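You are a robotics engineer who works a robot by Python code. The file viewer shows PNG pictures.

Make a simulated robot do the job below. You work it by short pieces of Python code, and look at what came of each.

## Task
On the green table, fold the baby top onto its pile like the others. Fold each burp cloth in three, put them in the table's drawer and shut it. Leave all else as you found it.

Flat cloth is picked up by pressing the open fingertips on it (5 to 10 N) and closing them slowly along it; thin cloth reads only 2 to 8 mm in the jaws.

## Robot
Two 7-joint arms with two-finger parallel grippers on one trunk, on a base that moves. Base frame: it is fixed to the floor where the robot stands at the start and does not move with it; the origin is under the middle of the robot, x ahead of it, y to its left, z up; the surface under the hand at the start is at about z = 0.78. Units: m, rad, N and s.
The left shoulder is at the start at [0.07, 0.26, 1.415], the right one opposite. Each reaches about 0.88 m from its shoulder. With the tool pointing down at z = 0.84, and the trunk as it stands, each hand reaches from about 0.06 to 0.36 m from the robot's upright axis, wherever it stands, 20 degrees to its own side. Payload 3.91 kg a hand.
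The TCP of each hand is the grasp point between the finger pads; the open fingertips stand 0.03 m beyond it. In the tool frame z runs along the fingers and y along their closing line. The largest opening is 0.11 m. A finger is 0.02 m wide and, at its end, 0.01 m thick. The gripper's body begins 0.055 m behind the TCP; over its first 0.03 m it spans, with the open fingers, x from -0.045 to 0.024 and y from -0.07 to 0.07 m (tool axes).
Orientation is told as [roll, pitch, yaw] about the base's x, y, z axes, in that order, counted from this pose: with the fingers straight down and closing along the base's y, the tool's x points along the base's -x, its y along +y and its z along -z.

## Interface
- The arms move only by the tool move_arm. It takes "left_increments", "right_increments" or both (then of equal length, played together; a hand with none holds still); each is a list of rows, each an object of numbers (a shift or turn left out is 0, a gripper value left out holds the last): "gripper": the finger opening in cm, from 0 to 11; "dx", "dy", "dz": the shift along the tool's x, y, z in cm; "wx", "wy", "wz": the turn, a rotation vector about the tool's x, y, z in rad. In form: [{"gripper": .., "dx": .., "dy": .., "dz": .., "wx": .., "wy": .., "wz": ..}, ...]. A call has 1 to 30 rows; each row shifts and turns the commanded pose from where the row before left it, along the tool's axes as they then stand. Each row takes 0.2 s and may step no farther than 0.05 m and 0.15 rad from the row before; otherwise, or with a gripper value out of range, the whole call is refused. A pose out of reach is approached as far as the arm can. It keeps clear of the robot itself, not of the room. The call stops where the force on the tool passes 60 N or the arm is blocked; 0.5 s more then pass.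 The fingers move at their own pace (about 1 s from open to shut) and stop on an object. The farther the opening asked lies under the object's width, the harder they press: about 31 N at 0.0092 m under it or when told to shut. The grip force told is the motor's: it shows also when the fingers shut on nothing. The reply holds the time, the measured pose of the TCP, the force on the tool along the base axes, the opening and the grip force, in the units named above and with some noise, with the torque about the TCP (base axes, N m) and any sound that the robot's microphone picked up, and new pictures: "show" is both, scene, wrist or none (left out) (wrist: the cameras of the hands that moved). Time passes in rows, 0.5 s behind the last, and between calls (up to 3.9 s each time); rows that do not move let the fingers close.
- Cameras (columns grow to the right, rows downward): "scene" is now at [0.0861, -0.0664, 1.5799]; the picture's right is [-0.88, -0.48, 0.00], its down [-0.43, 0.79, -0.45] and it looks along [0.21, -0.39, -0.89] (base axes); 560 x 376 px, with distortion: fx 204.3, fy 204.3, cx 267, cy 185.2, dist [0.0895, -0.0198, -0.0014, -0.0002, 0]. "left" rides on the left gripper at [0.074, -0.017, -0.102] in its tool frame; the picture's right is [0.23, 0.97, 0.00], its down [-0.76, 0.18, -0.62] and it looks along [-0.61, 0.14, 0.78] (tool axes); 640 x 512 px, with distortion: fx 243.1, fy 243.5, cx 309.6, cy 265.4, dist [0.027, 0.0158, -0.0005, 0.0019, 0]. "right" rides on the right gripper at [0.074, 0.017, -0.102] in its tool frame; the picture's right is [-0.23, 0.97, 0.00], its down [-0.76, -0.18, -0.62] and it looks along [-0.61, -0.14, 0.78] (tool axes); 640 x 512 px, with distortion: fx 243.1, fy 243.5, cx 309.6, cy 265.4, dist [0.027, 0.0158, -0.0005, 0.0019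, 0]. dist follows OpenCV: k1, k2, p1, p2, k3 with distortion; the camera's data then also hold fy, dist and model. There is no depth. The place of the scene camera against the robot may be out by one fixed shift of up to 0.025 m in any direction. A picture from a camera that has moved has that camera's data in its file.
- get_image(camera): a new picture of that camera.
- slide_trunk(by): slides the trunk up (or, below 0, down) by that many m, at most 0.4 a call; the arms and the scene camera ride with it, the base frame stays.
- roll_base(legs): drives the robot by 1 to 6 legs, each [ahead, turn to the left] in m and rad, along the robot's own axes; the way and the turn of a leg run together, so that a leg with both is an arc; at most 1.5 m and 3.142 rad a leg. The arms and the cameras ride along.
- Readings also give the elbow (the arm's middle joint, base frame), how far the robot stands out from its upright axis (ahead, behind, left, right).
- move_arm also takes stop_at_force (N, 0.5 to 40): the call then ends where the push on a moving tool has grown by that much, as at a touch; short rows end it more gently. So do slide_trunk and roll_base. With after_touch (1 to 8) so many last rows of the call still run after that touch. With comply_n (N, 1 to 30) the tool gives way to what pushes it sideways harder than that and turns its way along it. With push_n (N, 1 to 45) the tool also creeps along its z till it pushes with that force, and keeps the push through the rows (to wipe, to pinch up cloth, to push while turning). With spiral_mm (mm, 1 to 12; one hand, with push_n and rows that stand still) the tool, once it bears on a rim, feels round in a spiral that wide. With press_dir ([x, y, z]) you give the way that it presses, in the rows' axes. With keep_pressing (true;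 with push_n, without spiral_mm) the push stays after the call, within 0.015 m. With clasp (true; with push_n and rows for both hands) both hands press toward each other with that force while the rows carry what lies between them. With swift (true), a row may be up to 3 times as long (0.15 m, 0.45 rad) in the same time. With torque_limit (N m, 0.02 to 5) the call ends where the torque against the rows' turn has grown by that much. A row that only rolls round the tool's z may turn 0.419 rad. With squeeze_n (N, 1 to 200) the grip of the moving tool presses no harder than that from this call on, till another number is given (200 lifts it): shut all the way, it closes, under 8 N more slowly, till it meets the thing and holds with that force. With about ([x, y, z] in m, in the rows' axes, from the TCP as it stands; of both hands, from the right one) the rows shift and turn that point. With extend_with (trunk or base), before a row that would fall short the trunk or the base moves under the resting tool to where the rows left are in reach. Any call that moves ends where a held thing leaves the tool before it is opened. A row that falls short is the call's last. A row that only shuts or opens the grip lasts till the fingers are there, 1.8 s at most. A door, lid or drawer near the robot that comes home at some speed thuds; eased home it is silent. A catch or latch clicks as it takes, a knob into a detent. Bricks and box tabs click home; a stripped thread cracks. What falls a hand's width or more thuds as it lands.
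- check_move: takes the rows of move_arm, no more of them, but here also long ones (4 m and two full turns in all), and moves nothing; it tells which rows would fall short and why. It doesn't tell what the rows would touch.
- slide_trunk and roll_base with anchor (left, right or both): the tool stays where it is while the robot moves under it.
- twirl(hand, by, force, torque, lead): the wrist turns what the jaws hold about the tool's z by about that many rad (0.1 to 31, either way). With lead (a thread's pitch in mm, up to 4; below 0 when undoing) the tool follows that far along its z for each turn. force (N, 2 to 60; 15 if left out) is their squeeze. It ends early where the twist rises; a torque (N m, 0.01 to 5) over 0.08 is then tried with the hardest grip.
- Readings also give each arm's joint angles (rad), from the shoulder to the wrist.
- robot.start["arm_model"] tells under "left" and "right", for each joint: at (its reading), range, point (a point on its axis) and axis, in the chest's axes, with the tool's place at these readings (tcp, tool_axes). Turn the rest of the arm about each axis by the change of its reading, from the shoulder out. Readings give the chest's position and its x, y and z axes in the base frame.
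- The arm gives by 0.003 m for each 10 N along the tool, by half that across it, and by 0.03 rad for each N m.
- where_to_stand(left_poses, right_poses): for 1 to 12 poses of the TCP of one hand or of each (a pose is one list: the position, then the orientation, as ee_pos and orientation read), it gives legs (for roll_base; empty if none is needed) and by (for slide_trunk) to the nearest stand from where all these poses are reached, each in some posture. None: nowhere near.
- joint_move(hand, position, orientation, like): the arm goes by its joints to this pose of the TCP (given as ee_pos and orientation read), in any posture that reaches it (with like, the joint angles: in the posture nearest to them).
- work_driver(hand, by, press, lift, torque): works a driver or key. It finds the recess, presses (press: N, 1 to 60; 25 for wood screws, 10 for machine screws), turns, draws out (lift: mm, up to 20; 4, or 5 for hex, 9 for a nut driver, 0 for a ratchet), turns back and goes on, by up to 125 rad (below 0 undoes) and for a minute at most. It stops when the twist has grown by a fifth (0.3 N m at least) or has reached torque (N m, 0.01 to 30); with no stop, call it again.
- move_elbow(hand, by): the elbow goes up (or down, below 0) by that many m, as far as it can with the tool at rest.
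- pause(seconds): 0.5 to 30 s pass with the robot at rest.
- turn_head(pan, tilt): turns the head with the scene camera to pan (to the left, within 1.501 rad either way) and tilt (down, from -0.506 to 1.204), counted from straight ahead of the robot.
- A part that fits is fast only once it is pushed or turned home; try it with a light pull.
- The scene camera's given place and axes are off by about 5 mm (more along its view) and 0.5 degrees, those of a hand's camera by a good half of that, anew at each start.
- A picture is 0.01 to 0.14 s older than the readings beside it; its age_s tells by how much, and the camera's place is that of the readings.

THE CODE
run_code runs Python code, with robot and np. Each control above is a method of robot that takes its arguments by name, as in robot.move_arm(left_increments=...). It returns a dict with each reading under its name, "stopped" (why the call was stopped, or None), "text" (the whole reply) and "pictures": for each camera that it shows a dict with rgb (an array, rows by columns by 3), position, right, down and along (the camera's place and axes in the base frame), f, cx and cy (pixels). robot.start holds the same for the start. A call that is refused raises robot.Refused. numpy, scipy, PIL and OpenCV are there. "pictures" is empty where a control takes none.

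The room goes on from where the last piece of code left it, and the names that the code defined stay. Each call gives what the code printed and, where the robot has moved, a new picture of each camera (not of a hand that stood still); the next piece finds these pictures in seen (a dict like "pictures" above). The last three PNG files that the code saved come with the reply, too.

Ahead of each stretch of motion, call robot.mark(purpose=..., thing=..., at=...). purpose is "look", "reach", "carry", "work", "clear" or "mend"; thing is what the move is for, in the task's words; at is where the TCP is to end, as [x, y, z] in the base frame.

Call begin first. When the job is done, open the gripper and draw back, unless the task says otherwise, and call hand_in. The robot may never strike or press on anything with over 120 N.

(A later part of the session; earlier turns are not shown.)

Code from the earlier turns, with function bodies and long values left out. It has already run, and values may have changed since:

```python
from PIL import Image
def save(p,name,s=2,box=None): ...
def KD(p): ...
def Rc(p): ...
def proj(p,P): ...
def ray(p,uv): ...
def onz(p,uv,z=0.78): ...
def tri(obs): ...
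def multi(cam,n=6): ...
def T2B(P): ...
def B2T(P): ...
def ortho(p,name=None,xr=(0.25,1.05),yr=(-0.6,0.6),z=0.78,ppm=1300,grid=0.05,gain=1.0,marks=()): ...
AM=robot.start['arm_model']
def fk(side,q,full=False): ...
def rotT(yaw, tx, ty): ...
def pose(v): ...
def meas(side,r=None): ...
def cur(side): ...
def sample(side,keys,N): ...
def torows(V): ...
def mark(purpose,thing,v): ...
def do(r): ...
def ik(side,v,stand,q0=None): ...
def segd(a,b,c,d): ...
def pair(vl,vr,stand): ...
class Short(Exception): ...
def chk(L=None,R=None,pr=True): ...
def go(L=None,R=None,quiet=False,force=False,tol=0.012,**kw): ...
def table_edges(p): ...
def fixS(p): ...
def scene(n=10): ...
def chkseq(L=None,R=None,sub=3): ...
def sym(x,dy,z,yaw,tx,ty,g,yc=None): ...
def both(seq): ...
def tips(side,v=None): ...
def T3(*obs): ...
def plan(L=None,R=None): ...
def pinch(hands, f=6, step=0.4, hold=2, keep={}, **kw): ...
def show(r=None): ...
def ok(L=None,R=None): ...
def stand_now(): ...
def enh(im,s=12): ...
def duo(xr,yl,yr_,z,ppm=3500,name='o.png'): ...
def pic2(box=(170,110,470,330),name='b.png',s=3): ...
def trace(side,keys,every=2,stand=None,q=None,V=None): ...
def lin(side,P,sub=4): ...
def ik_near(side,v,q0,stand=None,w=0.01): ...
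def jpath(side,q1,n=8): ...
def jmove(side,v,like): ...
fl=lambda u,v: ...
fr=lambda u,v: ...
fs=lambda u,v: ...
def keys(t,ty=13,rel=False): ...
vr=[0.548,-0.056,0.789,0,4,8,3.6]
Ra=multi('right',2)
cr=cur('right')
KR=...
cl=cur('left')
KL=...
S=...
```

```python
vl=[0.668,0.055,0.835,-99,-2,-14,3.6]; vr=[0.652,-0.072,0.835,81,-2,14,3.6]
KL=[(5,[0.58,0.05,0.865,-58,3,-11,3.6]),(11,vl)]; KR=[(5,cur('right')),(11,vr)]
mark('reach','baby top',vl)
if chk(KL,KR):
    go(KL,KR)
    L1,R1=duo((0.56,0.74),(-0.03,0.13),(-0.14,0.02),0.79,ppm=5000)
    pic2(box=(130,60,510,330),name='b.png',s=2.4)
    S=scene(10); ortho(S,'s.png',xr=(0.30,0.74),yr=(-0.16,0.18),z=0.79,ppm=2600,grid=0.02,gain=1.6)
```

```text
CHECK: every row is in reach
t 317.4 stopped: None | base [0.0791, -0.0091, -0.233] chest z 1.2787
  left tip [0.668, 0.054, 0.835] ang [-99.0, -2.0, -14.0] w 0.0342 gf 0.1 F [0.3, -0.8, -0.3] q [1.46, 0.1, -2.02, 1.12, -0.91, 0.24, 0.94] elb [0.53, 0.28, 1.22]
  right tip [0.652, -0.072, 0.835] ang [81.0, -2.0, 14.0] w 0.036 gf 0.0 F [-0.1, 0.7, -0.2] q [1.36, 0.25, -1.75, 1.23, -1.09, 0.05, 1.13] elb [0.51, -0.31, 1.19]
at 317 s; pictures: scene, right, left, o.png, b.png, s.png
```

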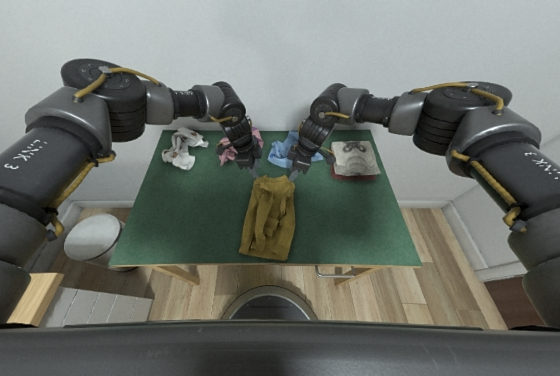

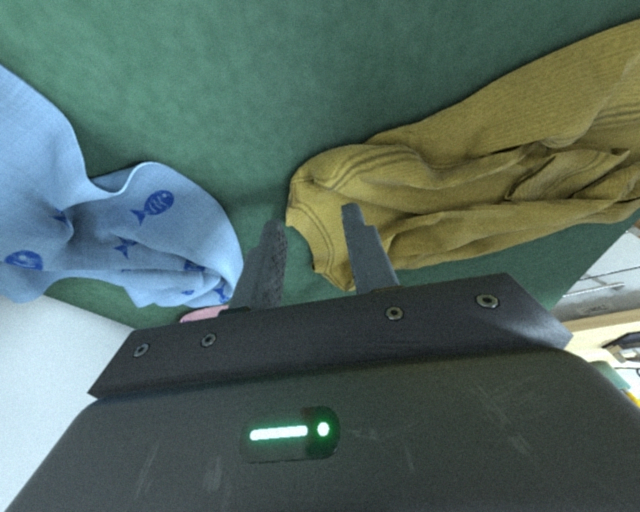

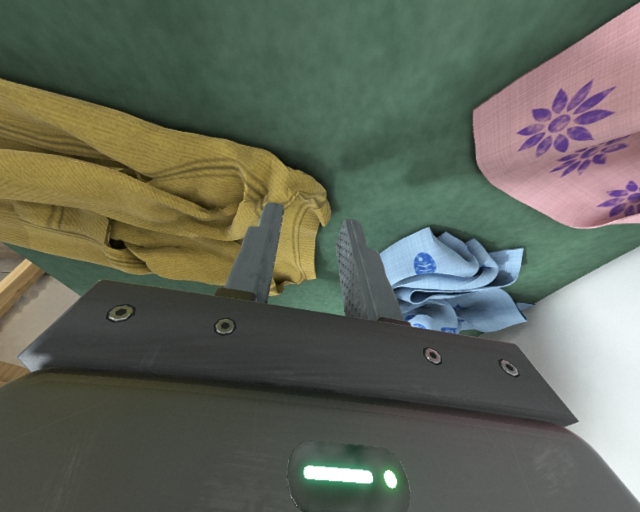

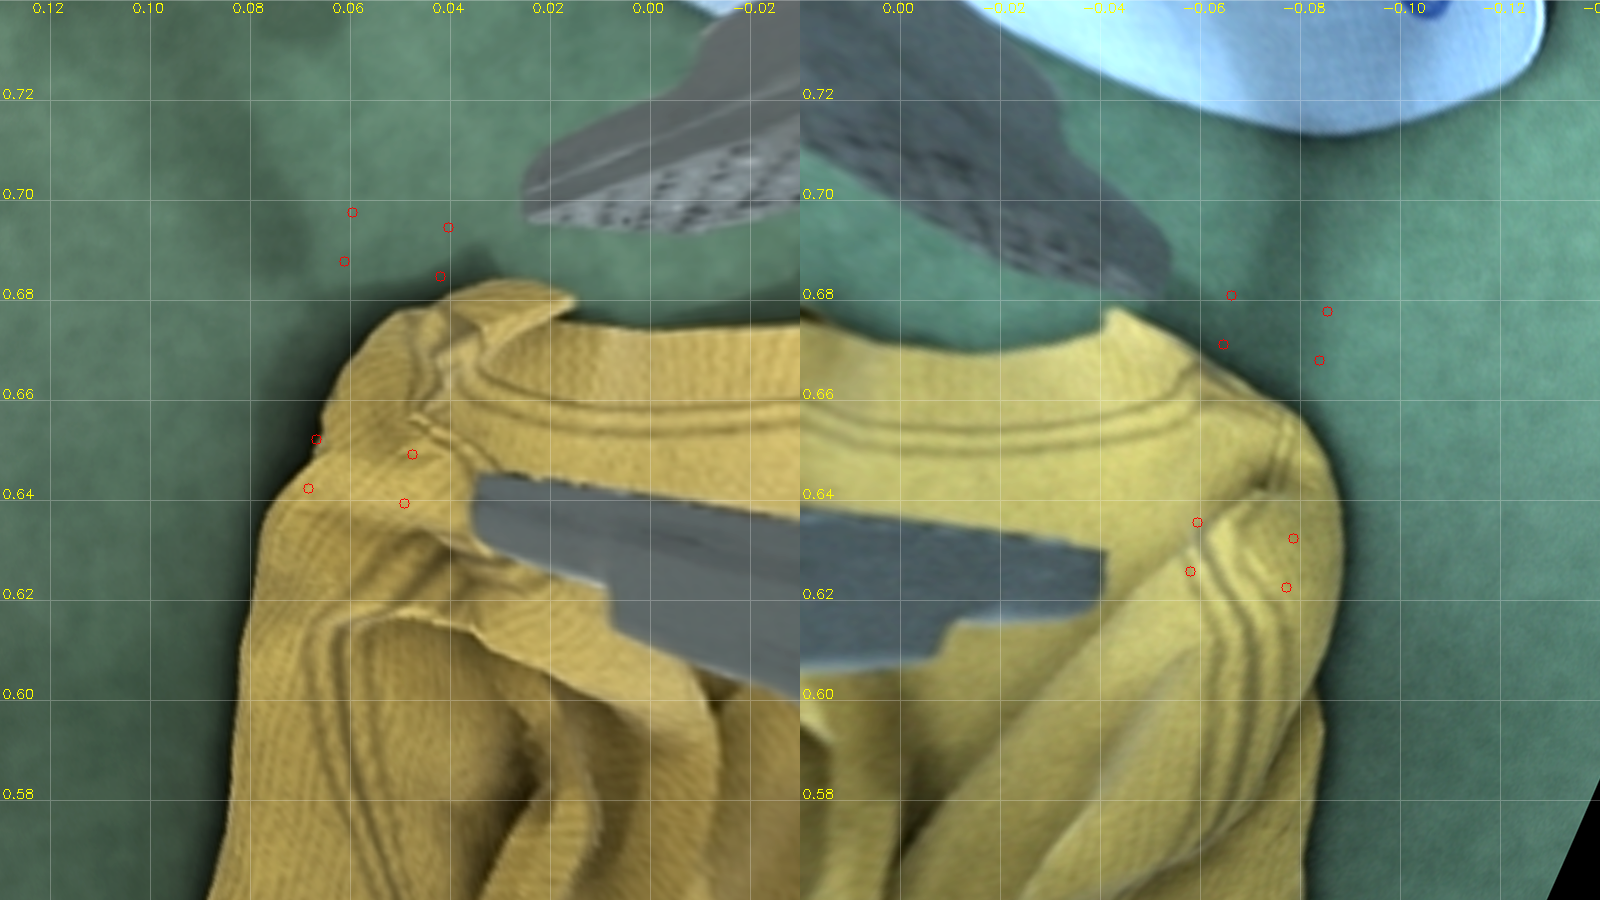

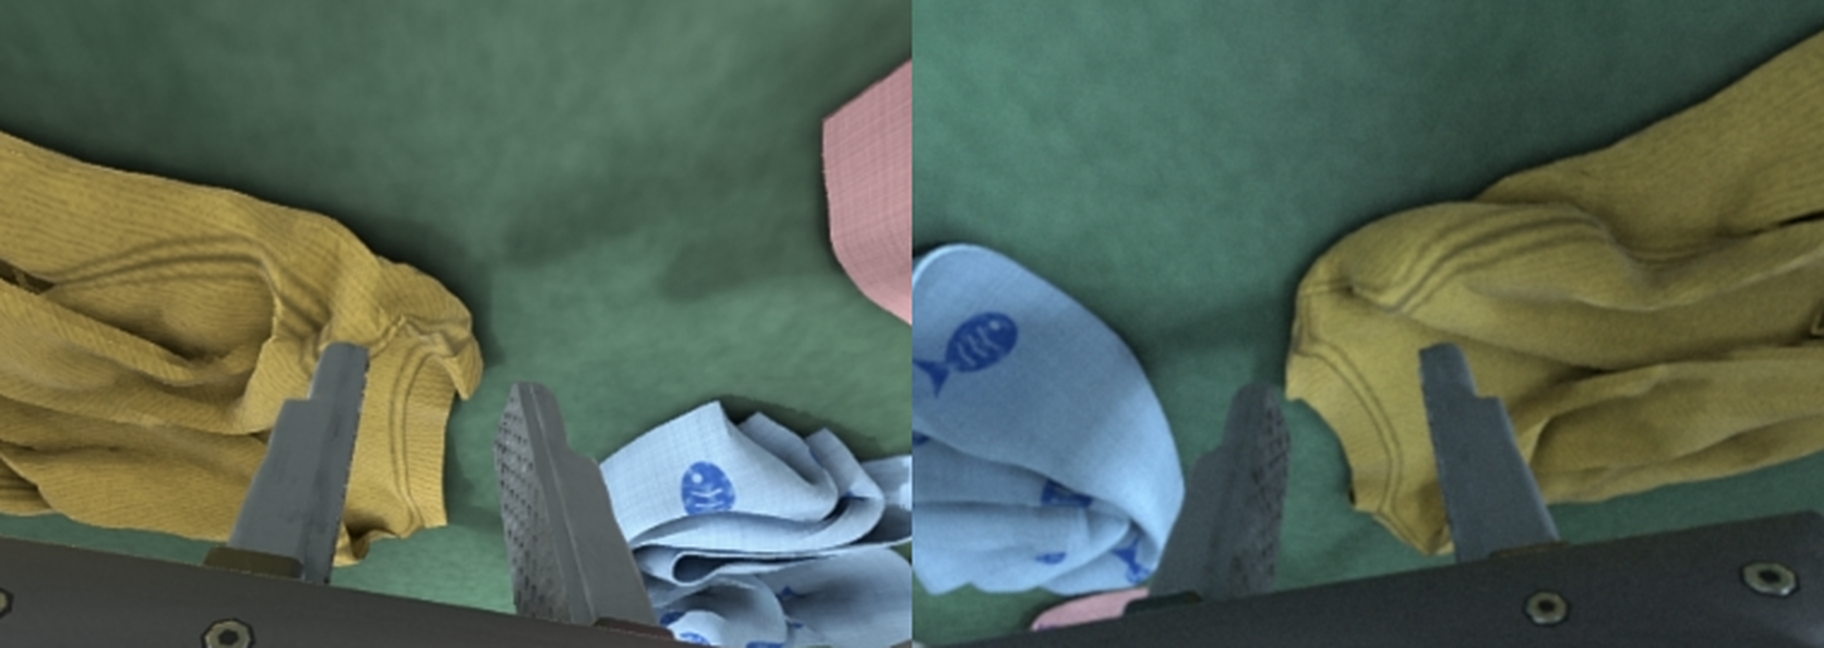

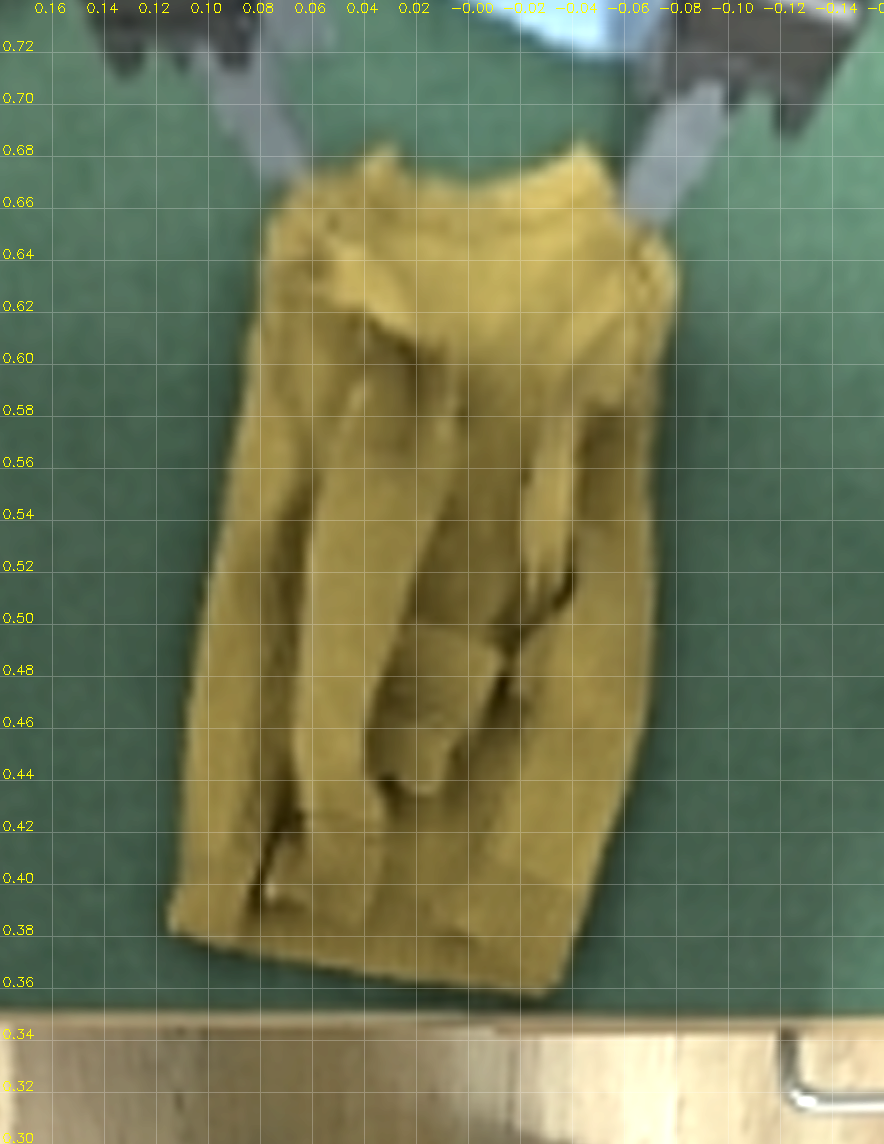

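```python
vl=[0.664,0.050,0.787,-99,-3,-10,3.8]; vr=[0.648,-0.067,0.787,81,-3,10,4.0]
go(L=[(4,vl)],R=[(4,vr)])
La,Ra=pic2(box=(170,110,470,330),name='a.png',s=3)
mark('work','baby top',vl)
pinch(['left','right'],f=5,step=0.6,keep={'left':(-1,0),'right':(-1,0)})
pic2(box=(170,110,470,330),name='b.png',s=3)
```

```text
t 318.7 stopped: None | base [0.0791, -0.0091, -0.233] chest z 1.2784
  left tip [0.663, 0.05, 0.787] ang [-99.0, -3.0, -10.0] w 0.0372 gf 0.7 F [-0.0, -0.8, 0.7] q [1.39, -0.01, -2.12, 0.96, -0.89, 0.28, 0.93] elb [0.52, 0.24, 1.19]
  right tip [0.648, -0.067, 0.787] ang [81.0, -3.0, 10.0] w 0.039 gf 0.0 F [0.0, 0.4, 0.2] q [1.3, 0.14, -1.82, 1.05, -1.09, 0.05, 1.08] elb [0.51, -0.27, 1.17]
t 320.8 stopped: None | base [0.0791, -0.0092, -0.233] chest z 1.2784
  left tip [0.648, 0.051, 0.785] ang [-99.0, -3.0, -10.0] w 0.0058 gf 5.6 F [1.7, -1.2, 4.2] q [1.39, 0.03, -2.09, 1.06, -0.89, 0.21, 0.96] elb [0.52, 0.25, 1.19]
  right tip [0.631, -0.063, 0.785] ang [81.0, -3.0, 10.0] w 0.0058 gf 5.4 F [1.4, 0.1, 4.7] q [1.28, 0.17, -1.8, 1.15, -1.09, -0.01, 1.13] elb [0.51, -0.29, 1.16]
at 321 s; pictures: scene, right, left, a.png, b.png
```

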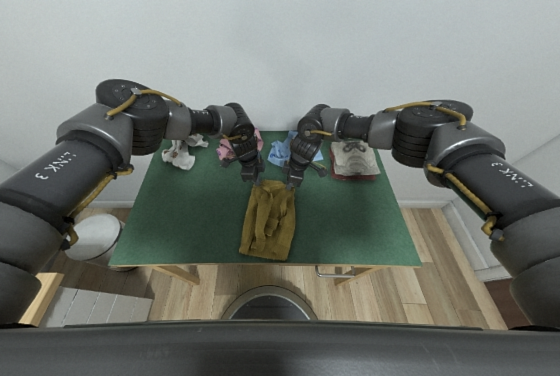

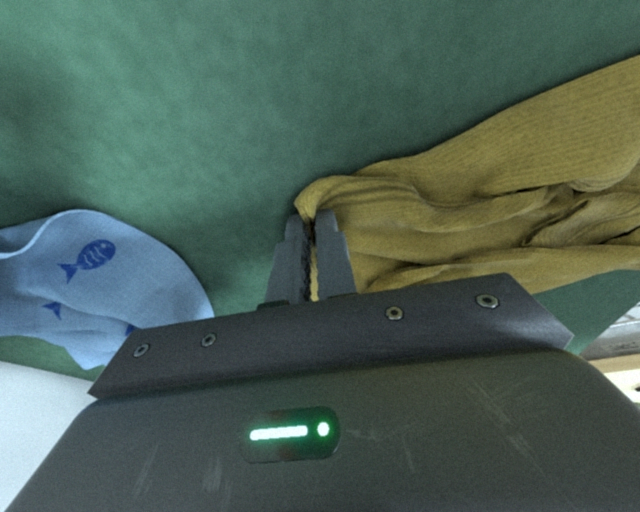

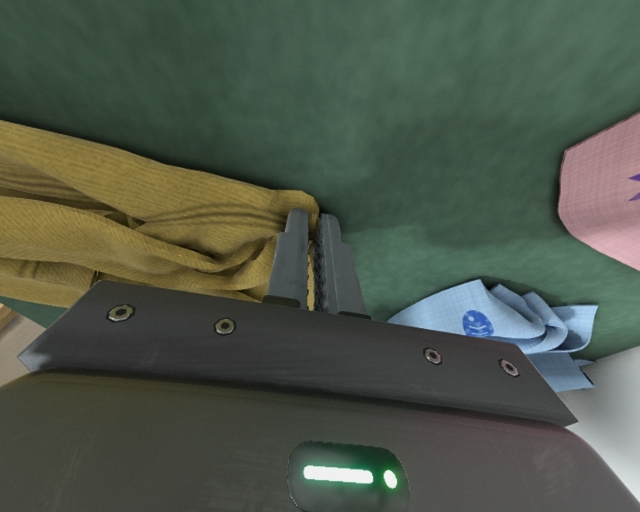

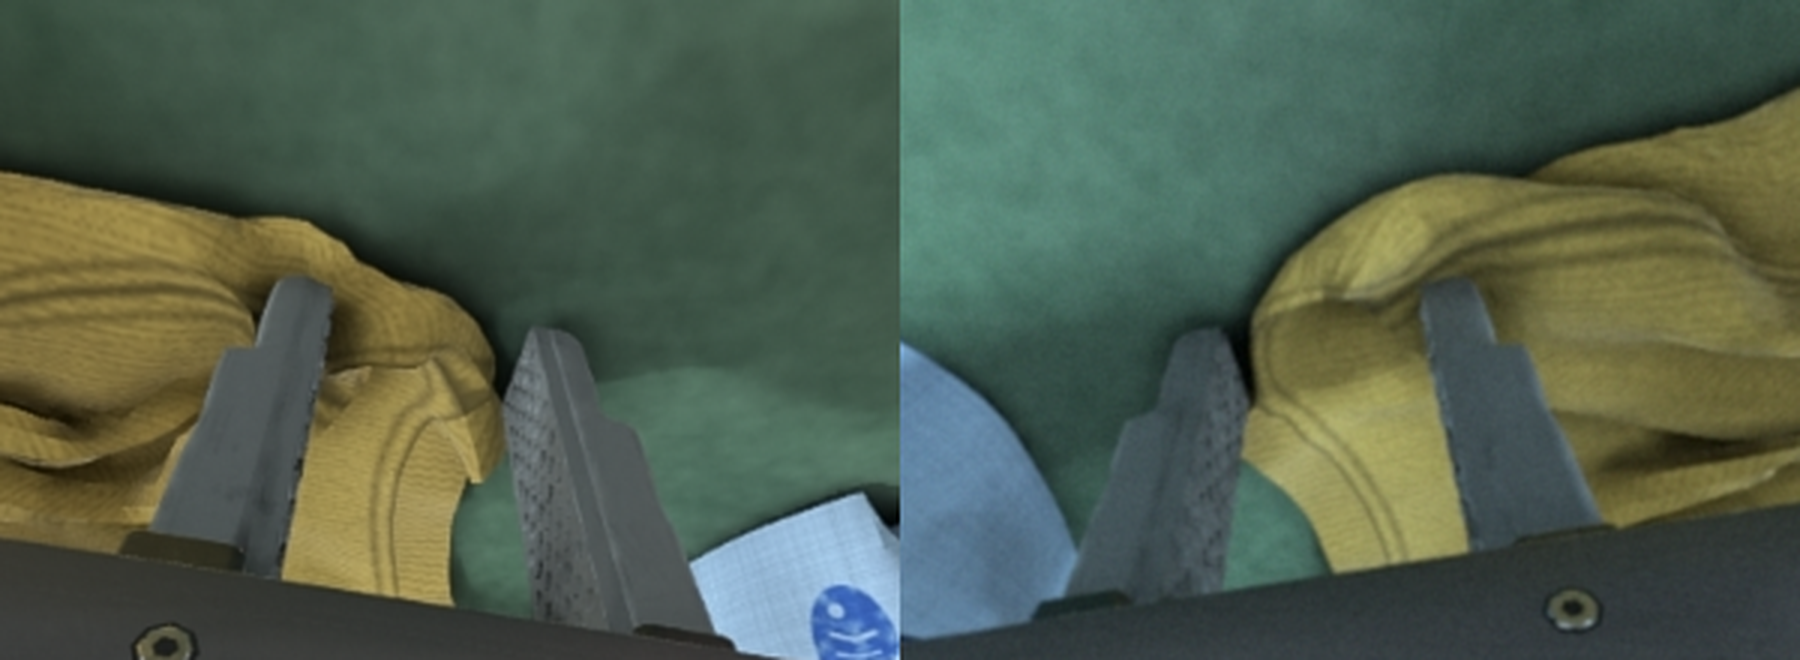

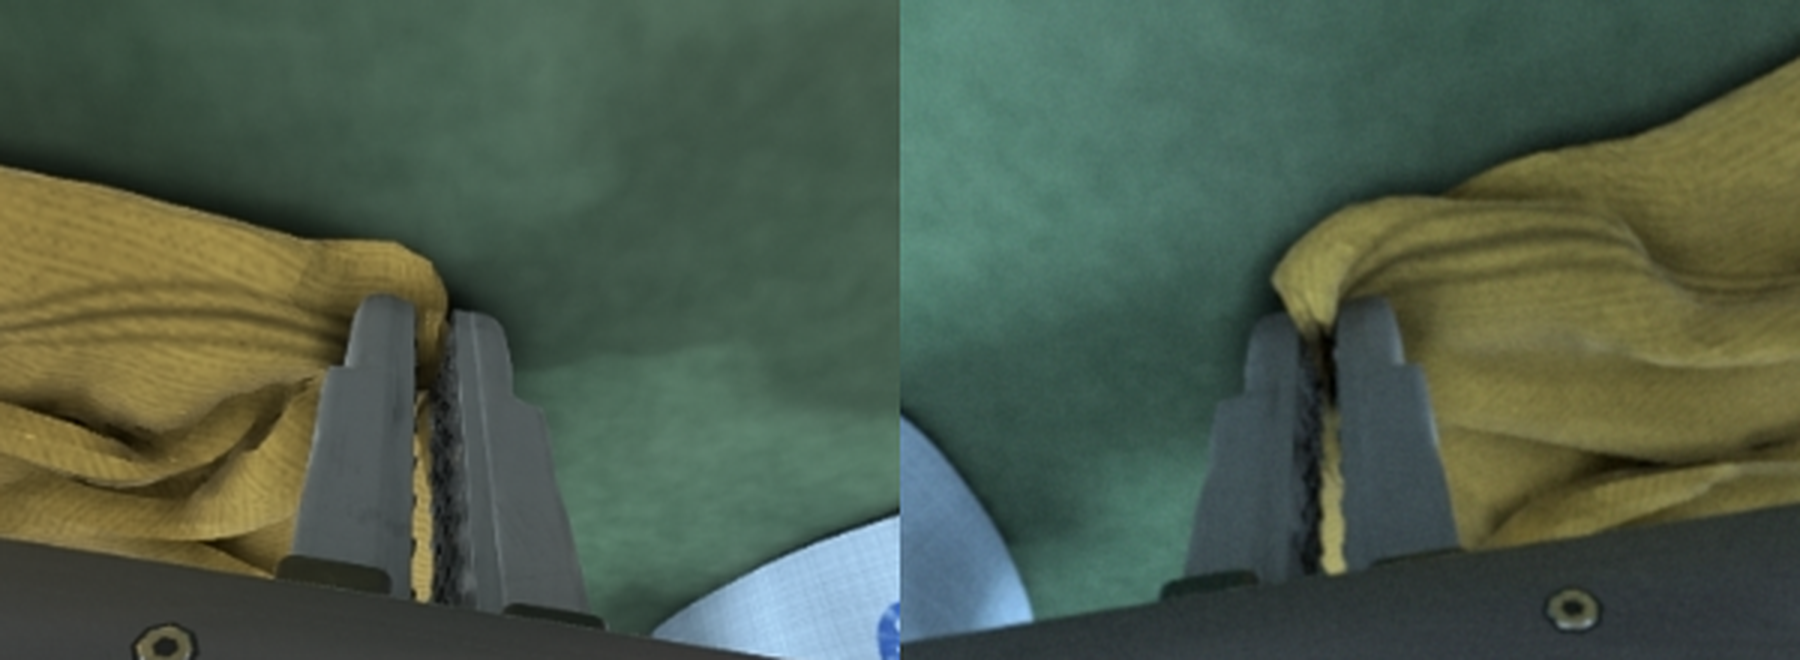

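```python
H=np.array([0.3685,0.035]); U=np.array([0.988,-0.153]); W=np.array([0.153,0.988])
def gp(s,z,lean,g=0,tl=0.059,tr=-0.060,ty=11):
    a=H+s*U+tl*W; b=H+s*U+tr*W
    la=lean*U-ty*W; lb=lean*U+ty*W
    return [a[0],a[1],z,-99,la[0],la[1],g],[b[0],b[1],z,81,lb[0],lb[1],g]
seq=[(3,gp(0.266,0.825,0)),(6,gp(0.228,0.875,6)),(9,gp(0.172,0.895,15)),(12,gp(0.118,0.872,26)),(15,gp(0.088,0.835,35))]
KL=[(t,p[0]) for t,p in seq]; KR=[(t,p[1]) for t,p in seq]
ex=[(17,gp(0.078,0.812,38)),(20,gp(0.04,0.808,38,3.5))]
print(ok(KL+[(t,p[0]) for t,p in ex],KR+[(t,p[1]) for t,p in ex]))
mark('work','baby top',ex[0][1][0])
go(KL,KR)
pic2(box=(130,60,560,330),name='b.png',s=2.1)
S=scene(10); ortho(S,'s.png',xr=(0.30,0.62),yr=(-0.16,0.18),z=0.79,ppm=2600,grid=0.02,gain=1.6)
```

```text
False
Traceback (most recent call last):
  File "code101", line 11, in <module>
    go(KL,KR)
    ~~^^^^^^^
  File "code9", line 11, in go
    if 'fall short:' in t: raise Short('not run: '+t)
                           ^^^^^^^^^^^^^^^^^^^^^^^^^^
Short: not run: right hand would fall short: row 14, 15 (row 14: joint 2, 5, 7 at its end (1 is at the shoulder); short by 0.007 m and 0.017 rad; another posture of the arm reaches the last pose; with extend_with the robot looks for a place from which the rows are in reach)
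at 321 s; pictures: scene
```

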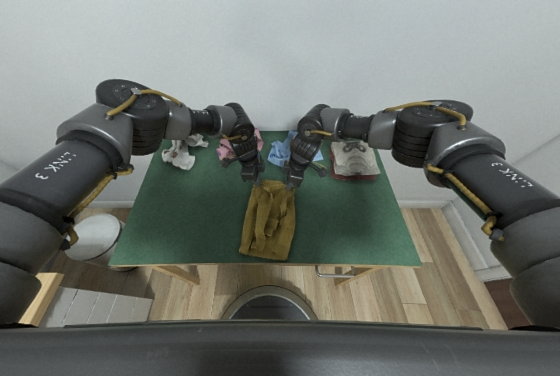

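```python
def fk_(m,ty):
    f=lambda s,z,l,g=0,w=1: gp(s,z,l*m/38,g,ty=11+(ty-11)*w)
    seq=[(3,f(0.266,0.825,0,w=0)),(6,f(0.228,0.875,6,w=.3)),(9,f(0.172,0.895,15,w=.6)),(12,f(0.118,0.872,26,w=.9)),(15,f(0.088,0.835,35)),(17,f(0.078,0.812,38)),(20,f(0.04,0.808,38,3.5)),(23,f(0.015,0.83,30,3.5))]
    return [(t,p[0]) for t,p in seq],[(t,p[1]) for t,p in seq]
for m in (38,32,26,20):
    print(m,[(ty,ok(*fk_(m,ty))) for ty in (11,18,25,32)])
trace('right',fk_(38,11)[1],3); print(AM['right']['range'])
```

```text
38 [(11, False), (18, False), (25, False), (32, False)]
32 [(11, False), (18, False), (25, False), (32, True)]
26 [(11, False), (18, False), (25, True), (32, True)]
20 [(11, True), (18, True), (25, True), (32, True)]
0 [0.63, -0.06, 0.79] [81.0, -3.0, 10.0] [1.28, 0.17, -1.8, 1.15, -1.09, -0.01, 1.13] elb [0.51, -0.28, 1.16] err 0.000
3 [0.62, -0.06, 0.82] [81.0, 2.0, 11.0] [1.33, 0.26, -1.75, 1.4, -1.11, -0.13, 1.26] elb [0.51, -0.32, 1.18] err 0.000
6 [0.58, -0.06, 0.88] [81.0, 8.0, 10.0] [1.4, 0.31, -1.72, 1.74, -1.2, -0.3, 1.53] elb [0.51, -0.34, 1.21] err 0.000
9 [0.53, -0.05, 0.9] [81.0, 17.0, 9.0] [1.43, 0.25, -1.78, 2.06, -1.33, -0.55, 1.93] elb [0.52, -0.31, 1.22] err 0.000
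12 [0.48, -0.04, 0.87] [81.0, 27.0, 7.0] [1.48, -0.07, -2.13, 2.23, -1.47, -0.83, 2.58] elb [0.52, -0.2, 1.23] err 0.000
15 [0.45, -0.04, 0.84] [81.0, 36.0, 6.0] [1.46, -0.4, -2.47, 2.17, -1.47, -0.93, 2.99] elb [0.49, -0.08, 1.22] err 0.013
18 [0.43, -0.03, 0.81] [81.0, 39.0, 5.0] [1.36, -0.4, -2.51, 2.11, -1.47, -0.99, 2.96] elb [0.48, -0.09, 1.18] err 0.028
21 [0.39, -0.03, 0.81] [81.0, 37.0, 5.0] [1.35, -0.4, -2.47, 2.17, -1.47, -0.96, 2.97] elb [0.48, -0.08, 1.18] err 0.040
[[-1.15192, 2.96706], [-0.40143, 2.56563], [-2.56563, 2.56563], [0.03491, 2.51327], [-1.46608, 1.46608], [-2.00713, 2.00713], [-3.00197, 3.00197]]
at 321 s; pictures: scene
```

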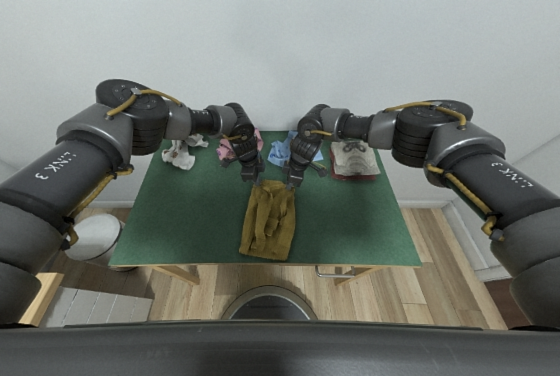

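```python
KLf,KRf=fk_(27,26); print(ok(KLf,KRf))
mark('work','baby top',KLf[5][1])
go(KLf[:5],KRf[:5])
pic2(box=(100,60,540,330),name='b.png',s=2.1)
S=scene(10); ortho(S,'s.png',xr=(0.30,0.62),yr=(-0.16,0.18),z=0.79,ppm=2600,grid=0.02,gain=1.6)
```

```text
True
t 324.4 stopped: None | base [0.0791, -0.0091, -0.233] chest z 1.2785
  left tip [0.463, 0.081, 0.833] ang [-99.0, 20.0, -29.0] w 0.0051 gf 3.1 F [0.3, -0.8, -0.2] q [1.14, 0.61, -1.97, 2.22, -0.4, -0.86, 0.8] elb [0.44, 0.46, 1.13]
  right tip [0.446, -0.039, 0.834] ang [81.0, 28.0, 22.0] w 0.0032 gf 30.9 F [-0.1, 0.8, 0.0] q [1.04, 0.39, -1.84, 2.25, -0.99, -1.23, 1.61] elb [0.46, -0.37, 1.09]
at 324 s; pictures: scene, right, left, b.png, s.png
```

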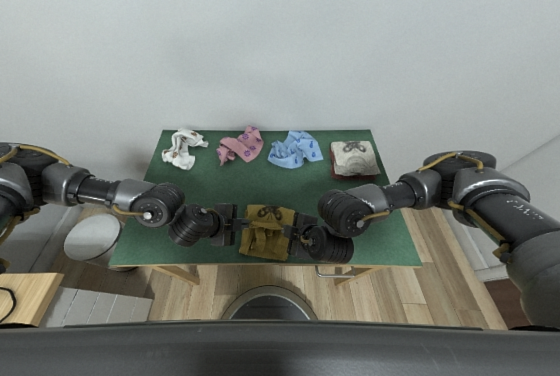

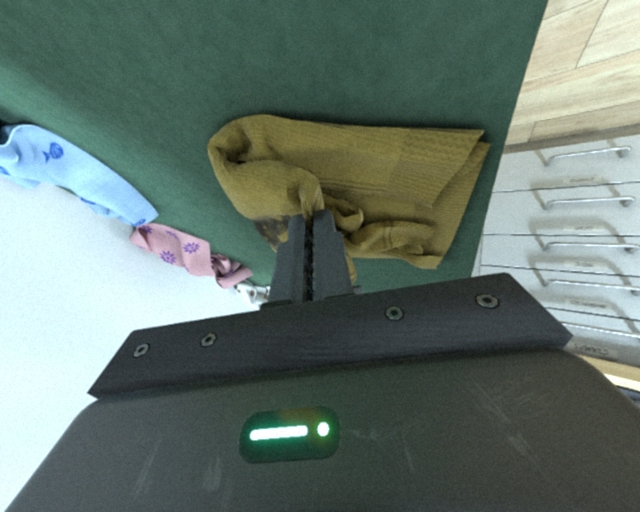

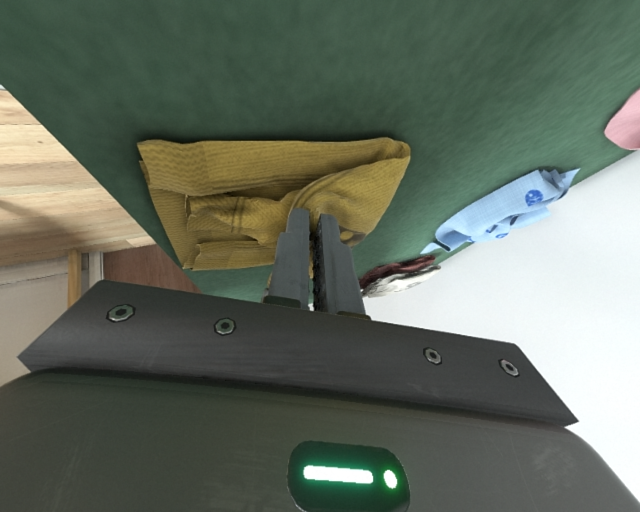

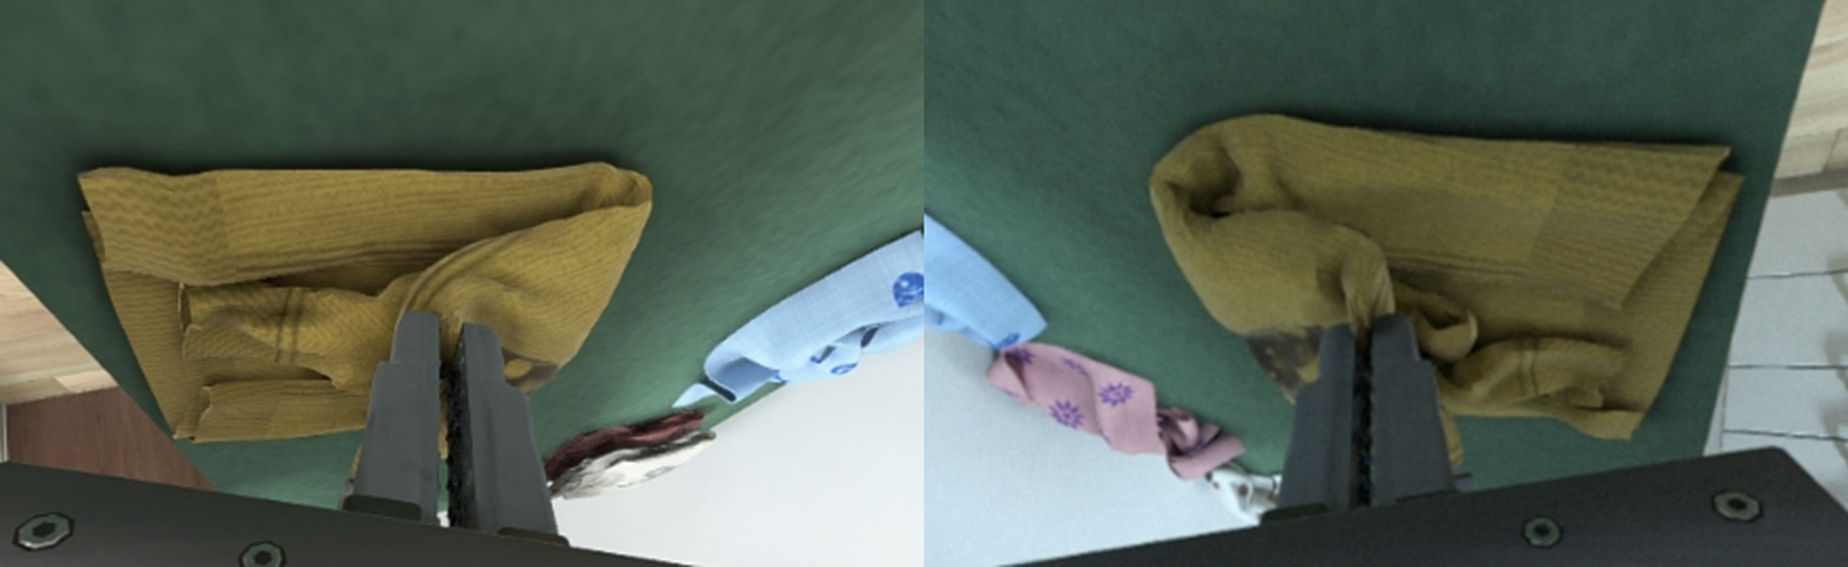

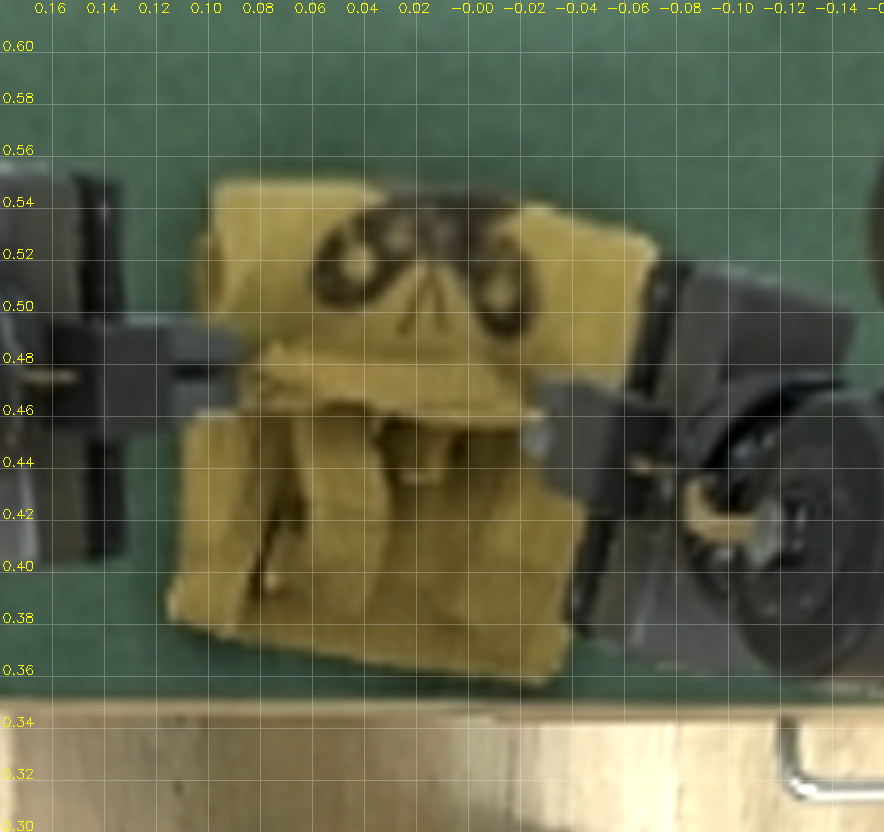

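```python
f=lambda s,z,l,g=0,ty=26,tl=0.059,tr=-0.060: gp(s,z,l,g,tl=tl,tr=tr,ty=ty)
seq=[(2,f(0.072,0.815,27)),(4,f(0.064,0.803,27)),(5,f(0.060,0.801,27,3.0)),(7,f(0.040,0.801,27,3.0)),(9,f(0.018,0.805,25,3.0)),(12,f(0.012,0.845,18,3.0,tl=0.075,tr=-0.076))]
KL=[(t,p[0]) for t,p in seq]; KR=[(t,p[1]) for t,p in seq]
if chk(KL,KR):
    go(KL,KR)
    pic2(box=(130,60,570,330),name='b.png',s=2.1)
    S=scene(10); ortho(S,'s.png',xr=(0.30,0.62),yr=(-0.16,0.18),z=0.80,ppm=2600,grid=0.02,gain=1.6)
```

```text
CHECK: every row is in reach
t 327.8 stopped: None | base [0.0791, -0.0091, -0.233] chest z 1.2792
  left tip [0.392, 0.107, 0.844] ang [-99.0, 14.0, -29.0] w 0.0301 gf 0.1 F [0.3, -0.5, -0.2] q [1.2, 0.64, -2.11, 2.39, -0.43, -0.92, 0.92] elb [0.44, 0.47, 1.15]
  right tip [0.368, -0.041, 0.846] ang [81.0, 22.0, 23.0] w 0.0302 gf 0.1 F [0.1, 0.4, -0.2] q [0.82, 0.45, -2.18, 2.43, 0.92, -1.44, -0.14] elb [0.39, -0.39, 1.03]
at 328 s; pictures: scene, right, left, b.png, s.png
```

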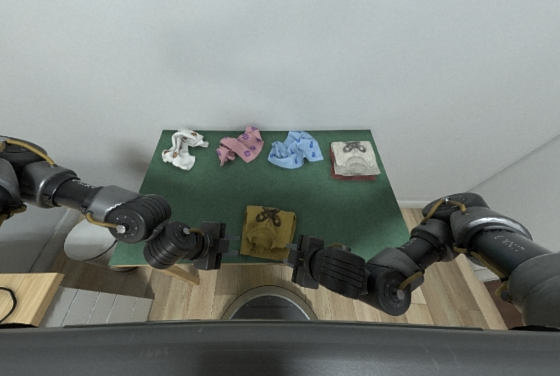

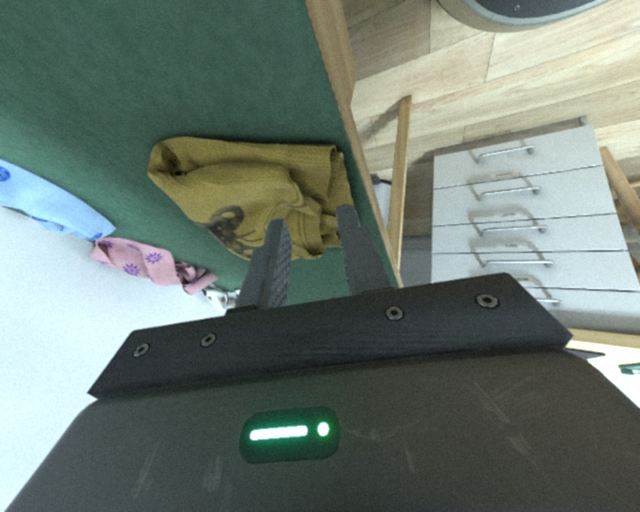

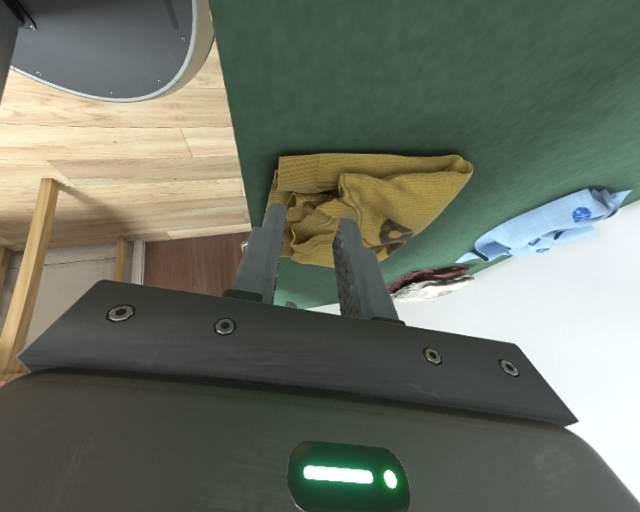

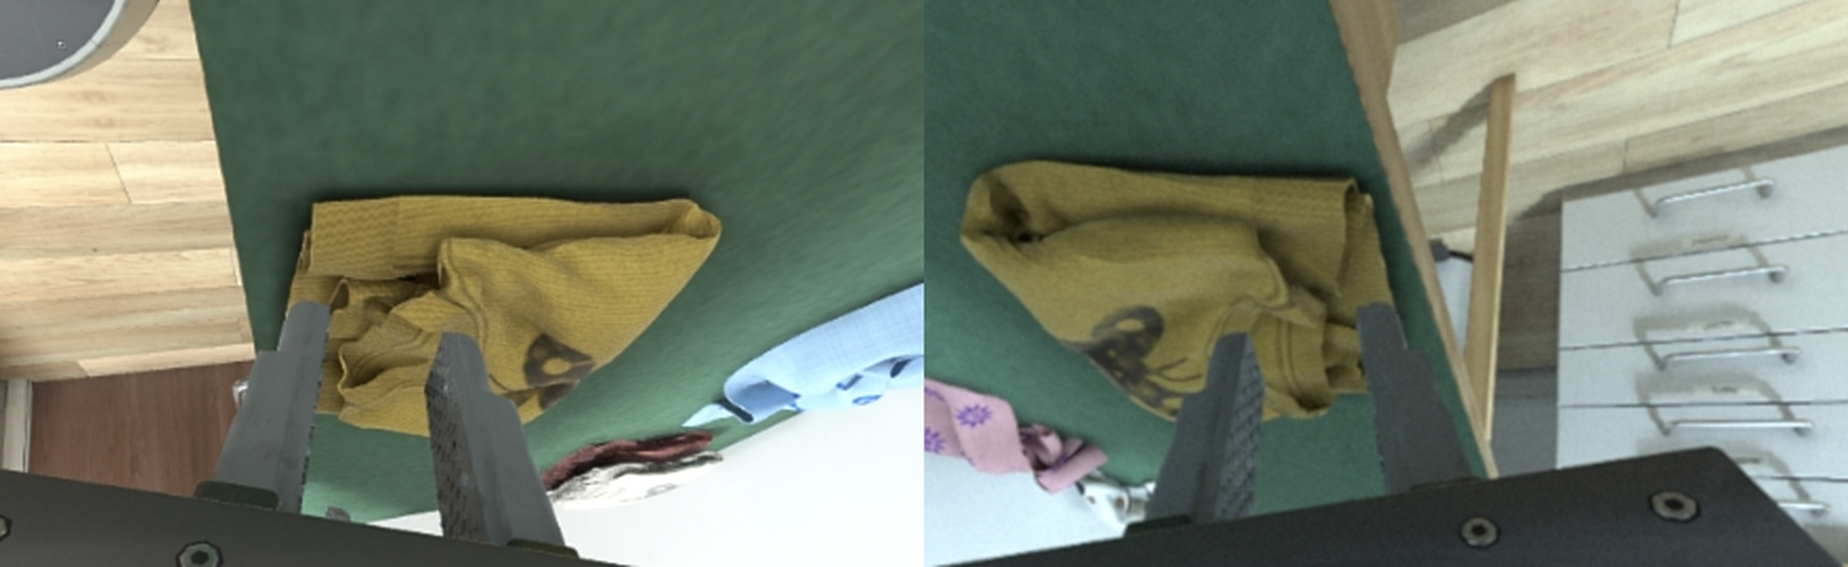

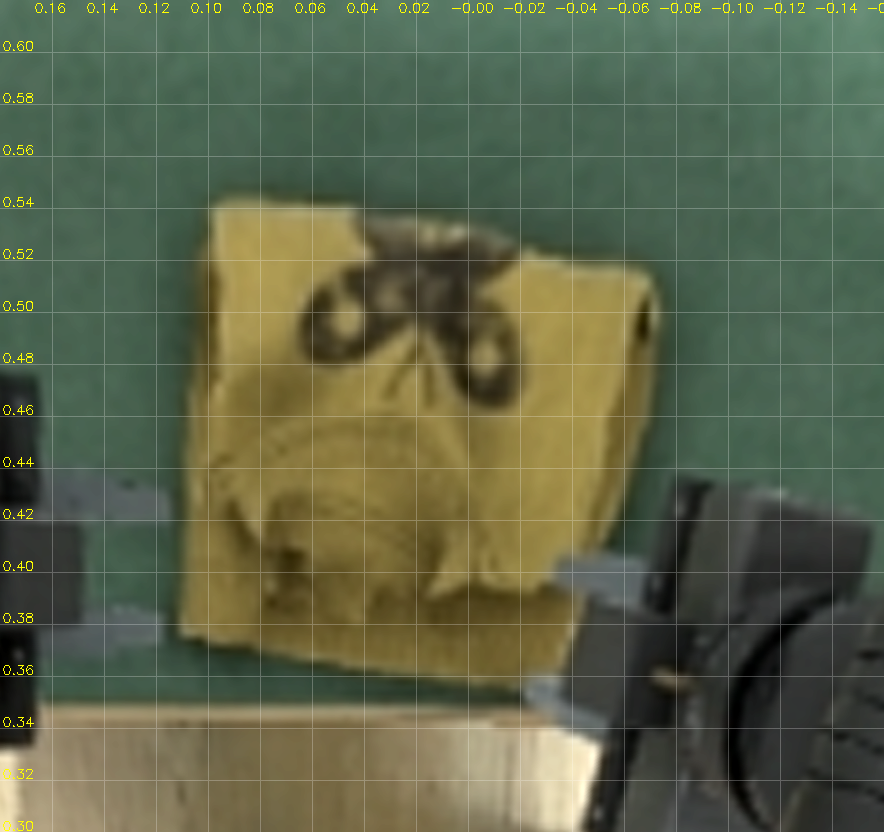

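```python
S=scene(16)
ortho(S,'o.png',xr=(0.62,0.90),yr=(-0.47,-0.17),z=0.805,ppm=3200,grid=0.02,gain=1.2)
Sb=dict(S); Sb['rgb']=np.clip(S['rgb']*1.3,0,255).astype(np.uint8); save(Sb,'s.png',4,box=(100,220,460,340))
L1=multi('left',4);R1=multi('right',4)
im=Image.fromarray(np.hstack([L1['rgb'],R1['rgb']])); im.resize((1920,768),Image.LANCZOS).save('b.png')
print(B2T(S['position']))
```

```text
[0.20708795 0.02627949 1.4525    ]
at 328 s; pictures: o.png, s.png, b.png
```

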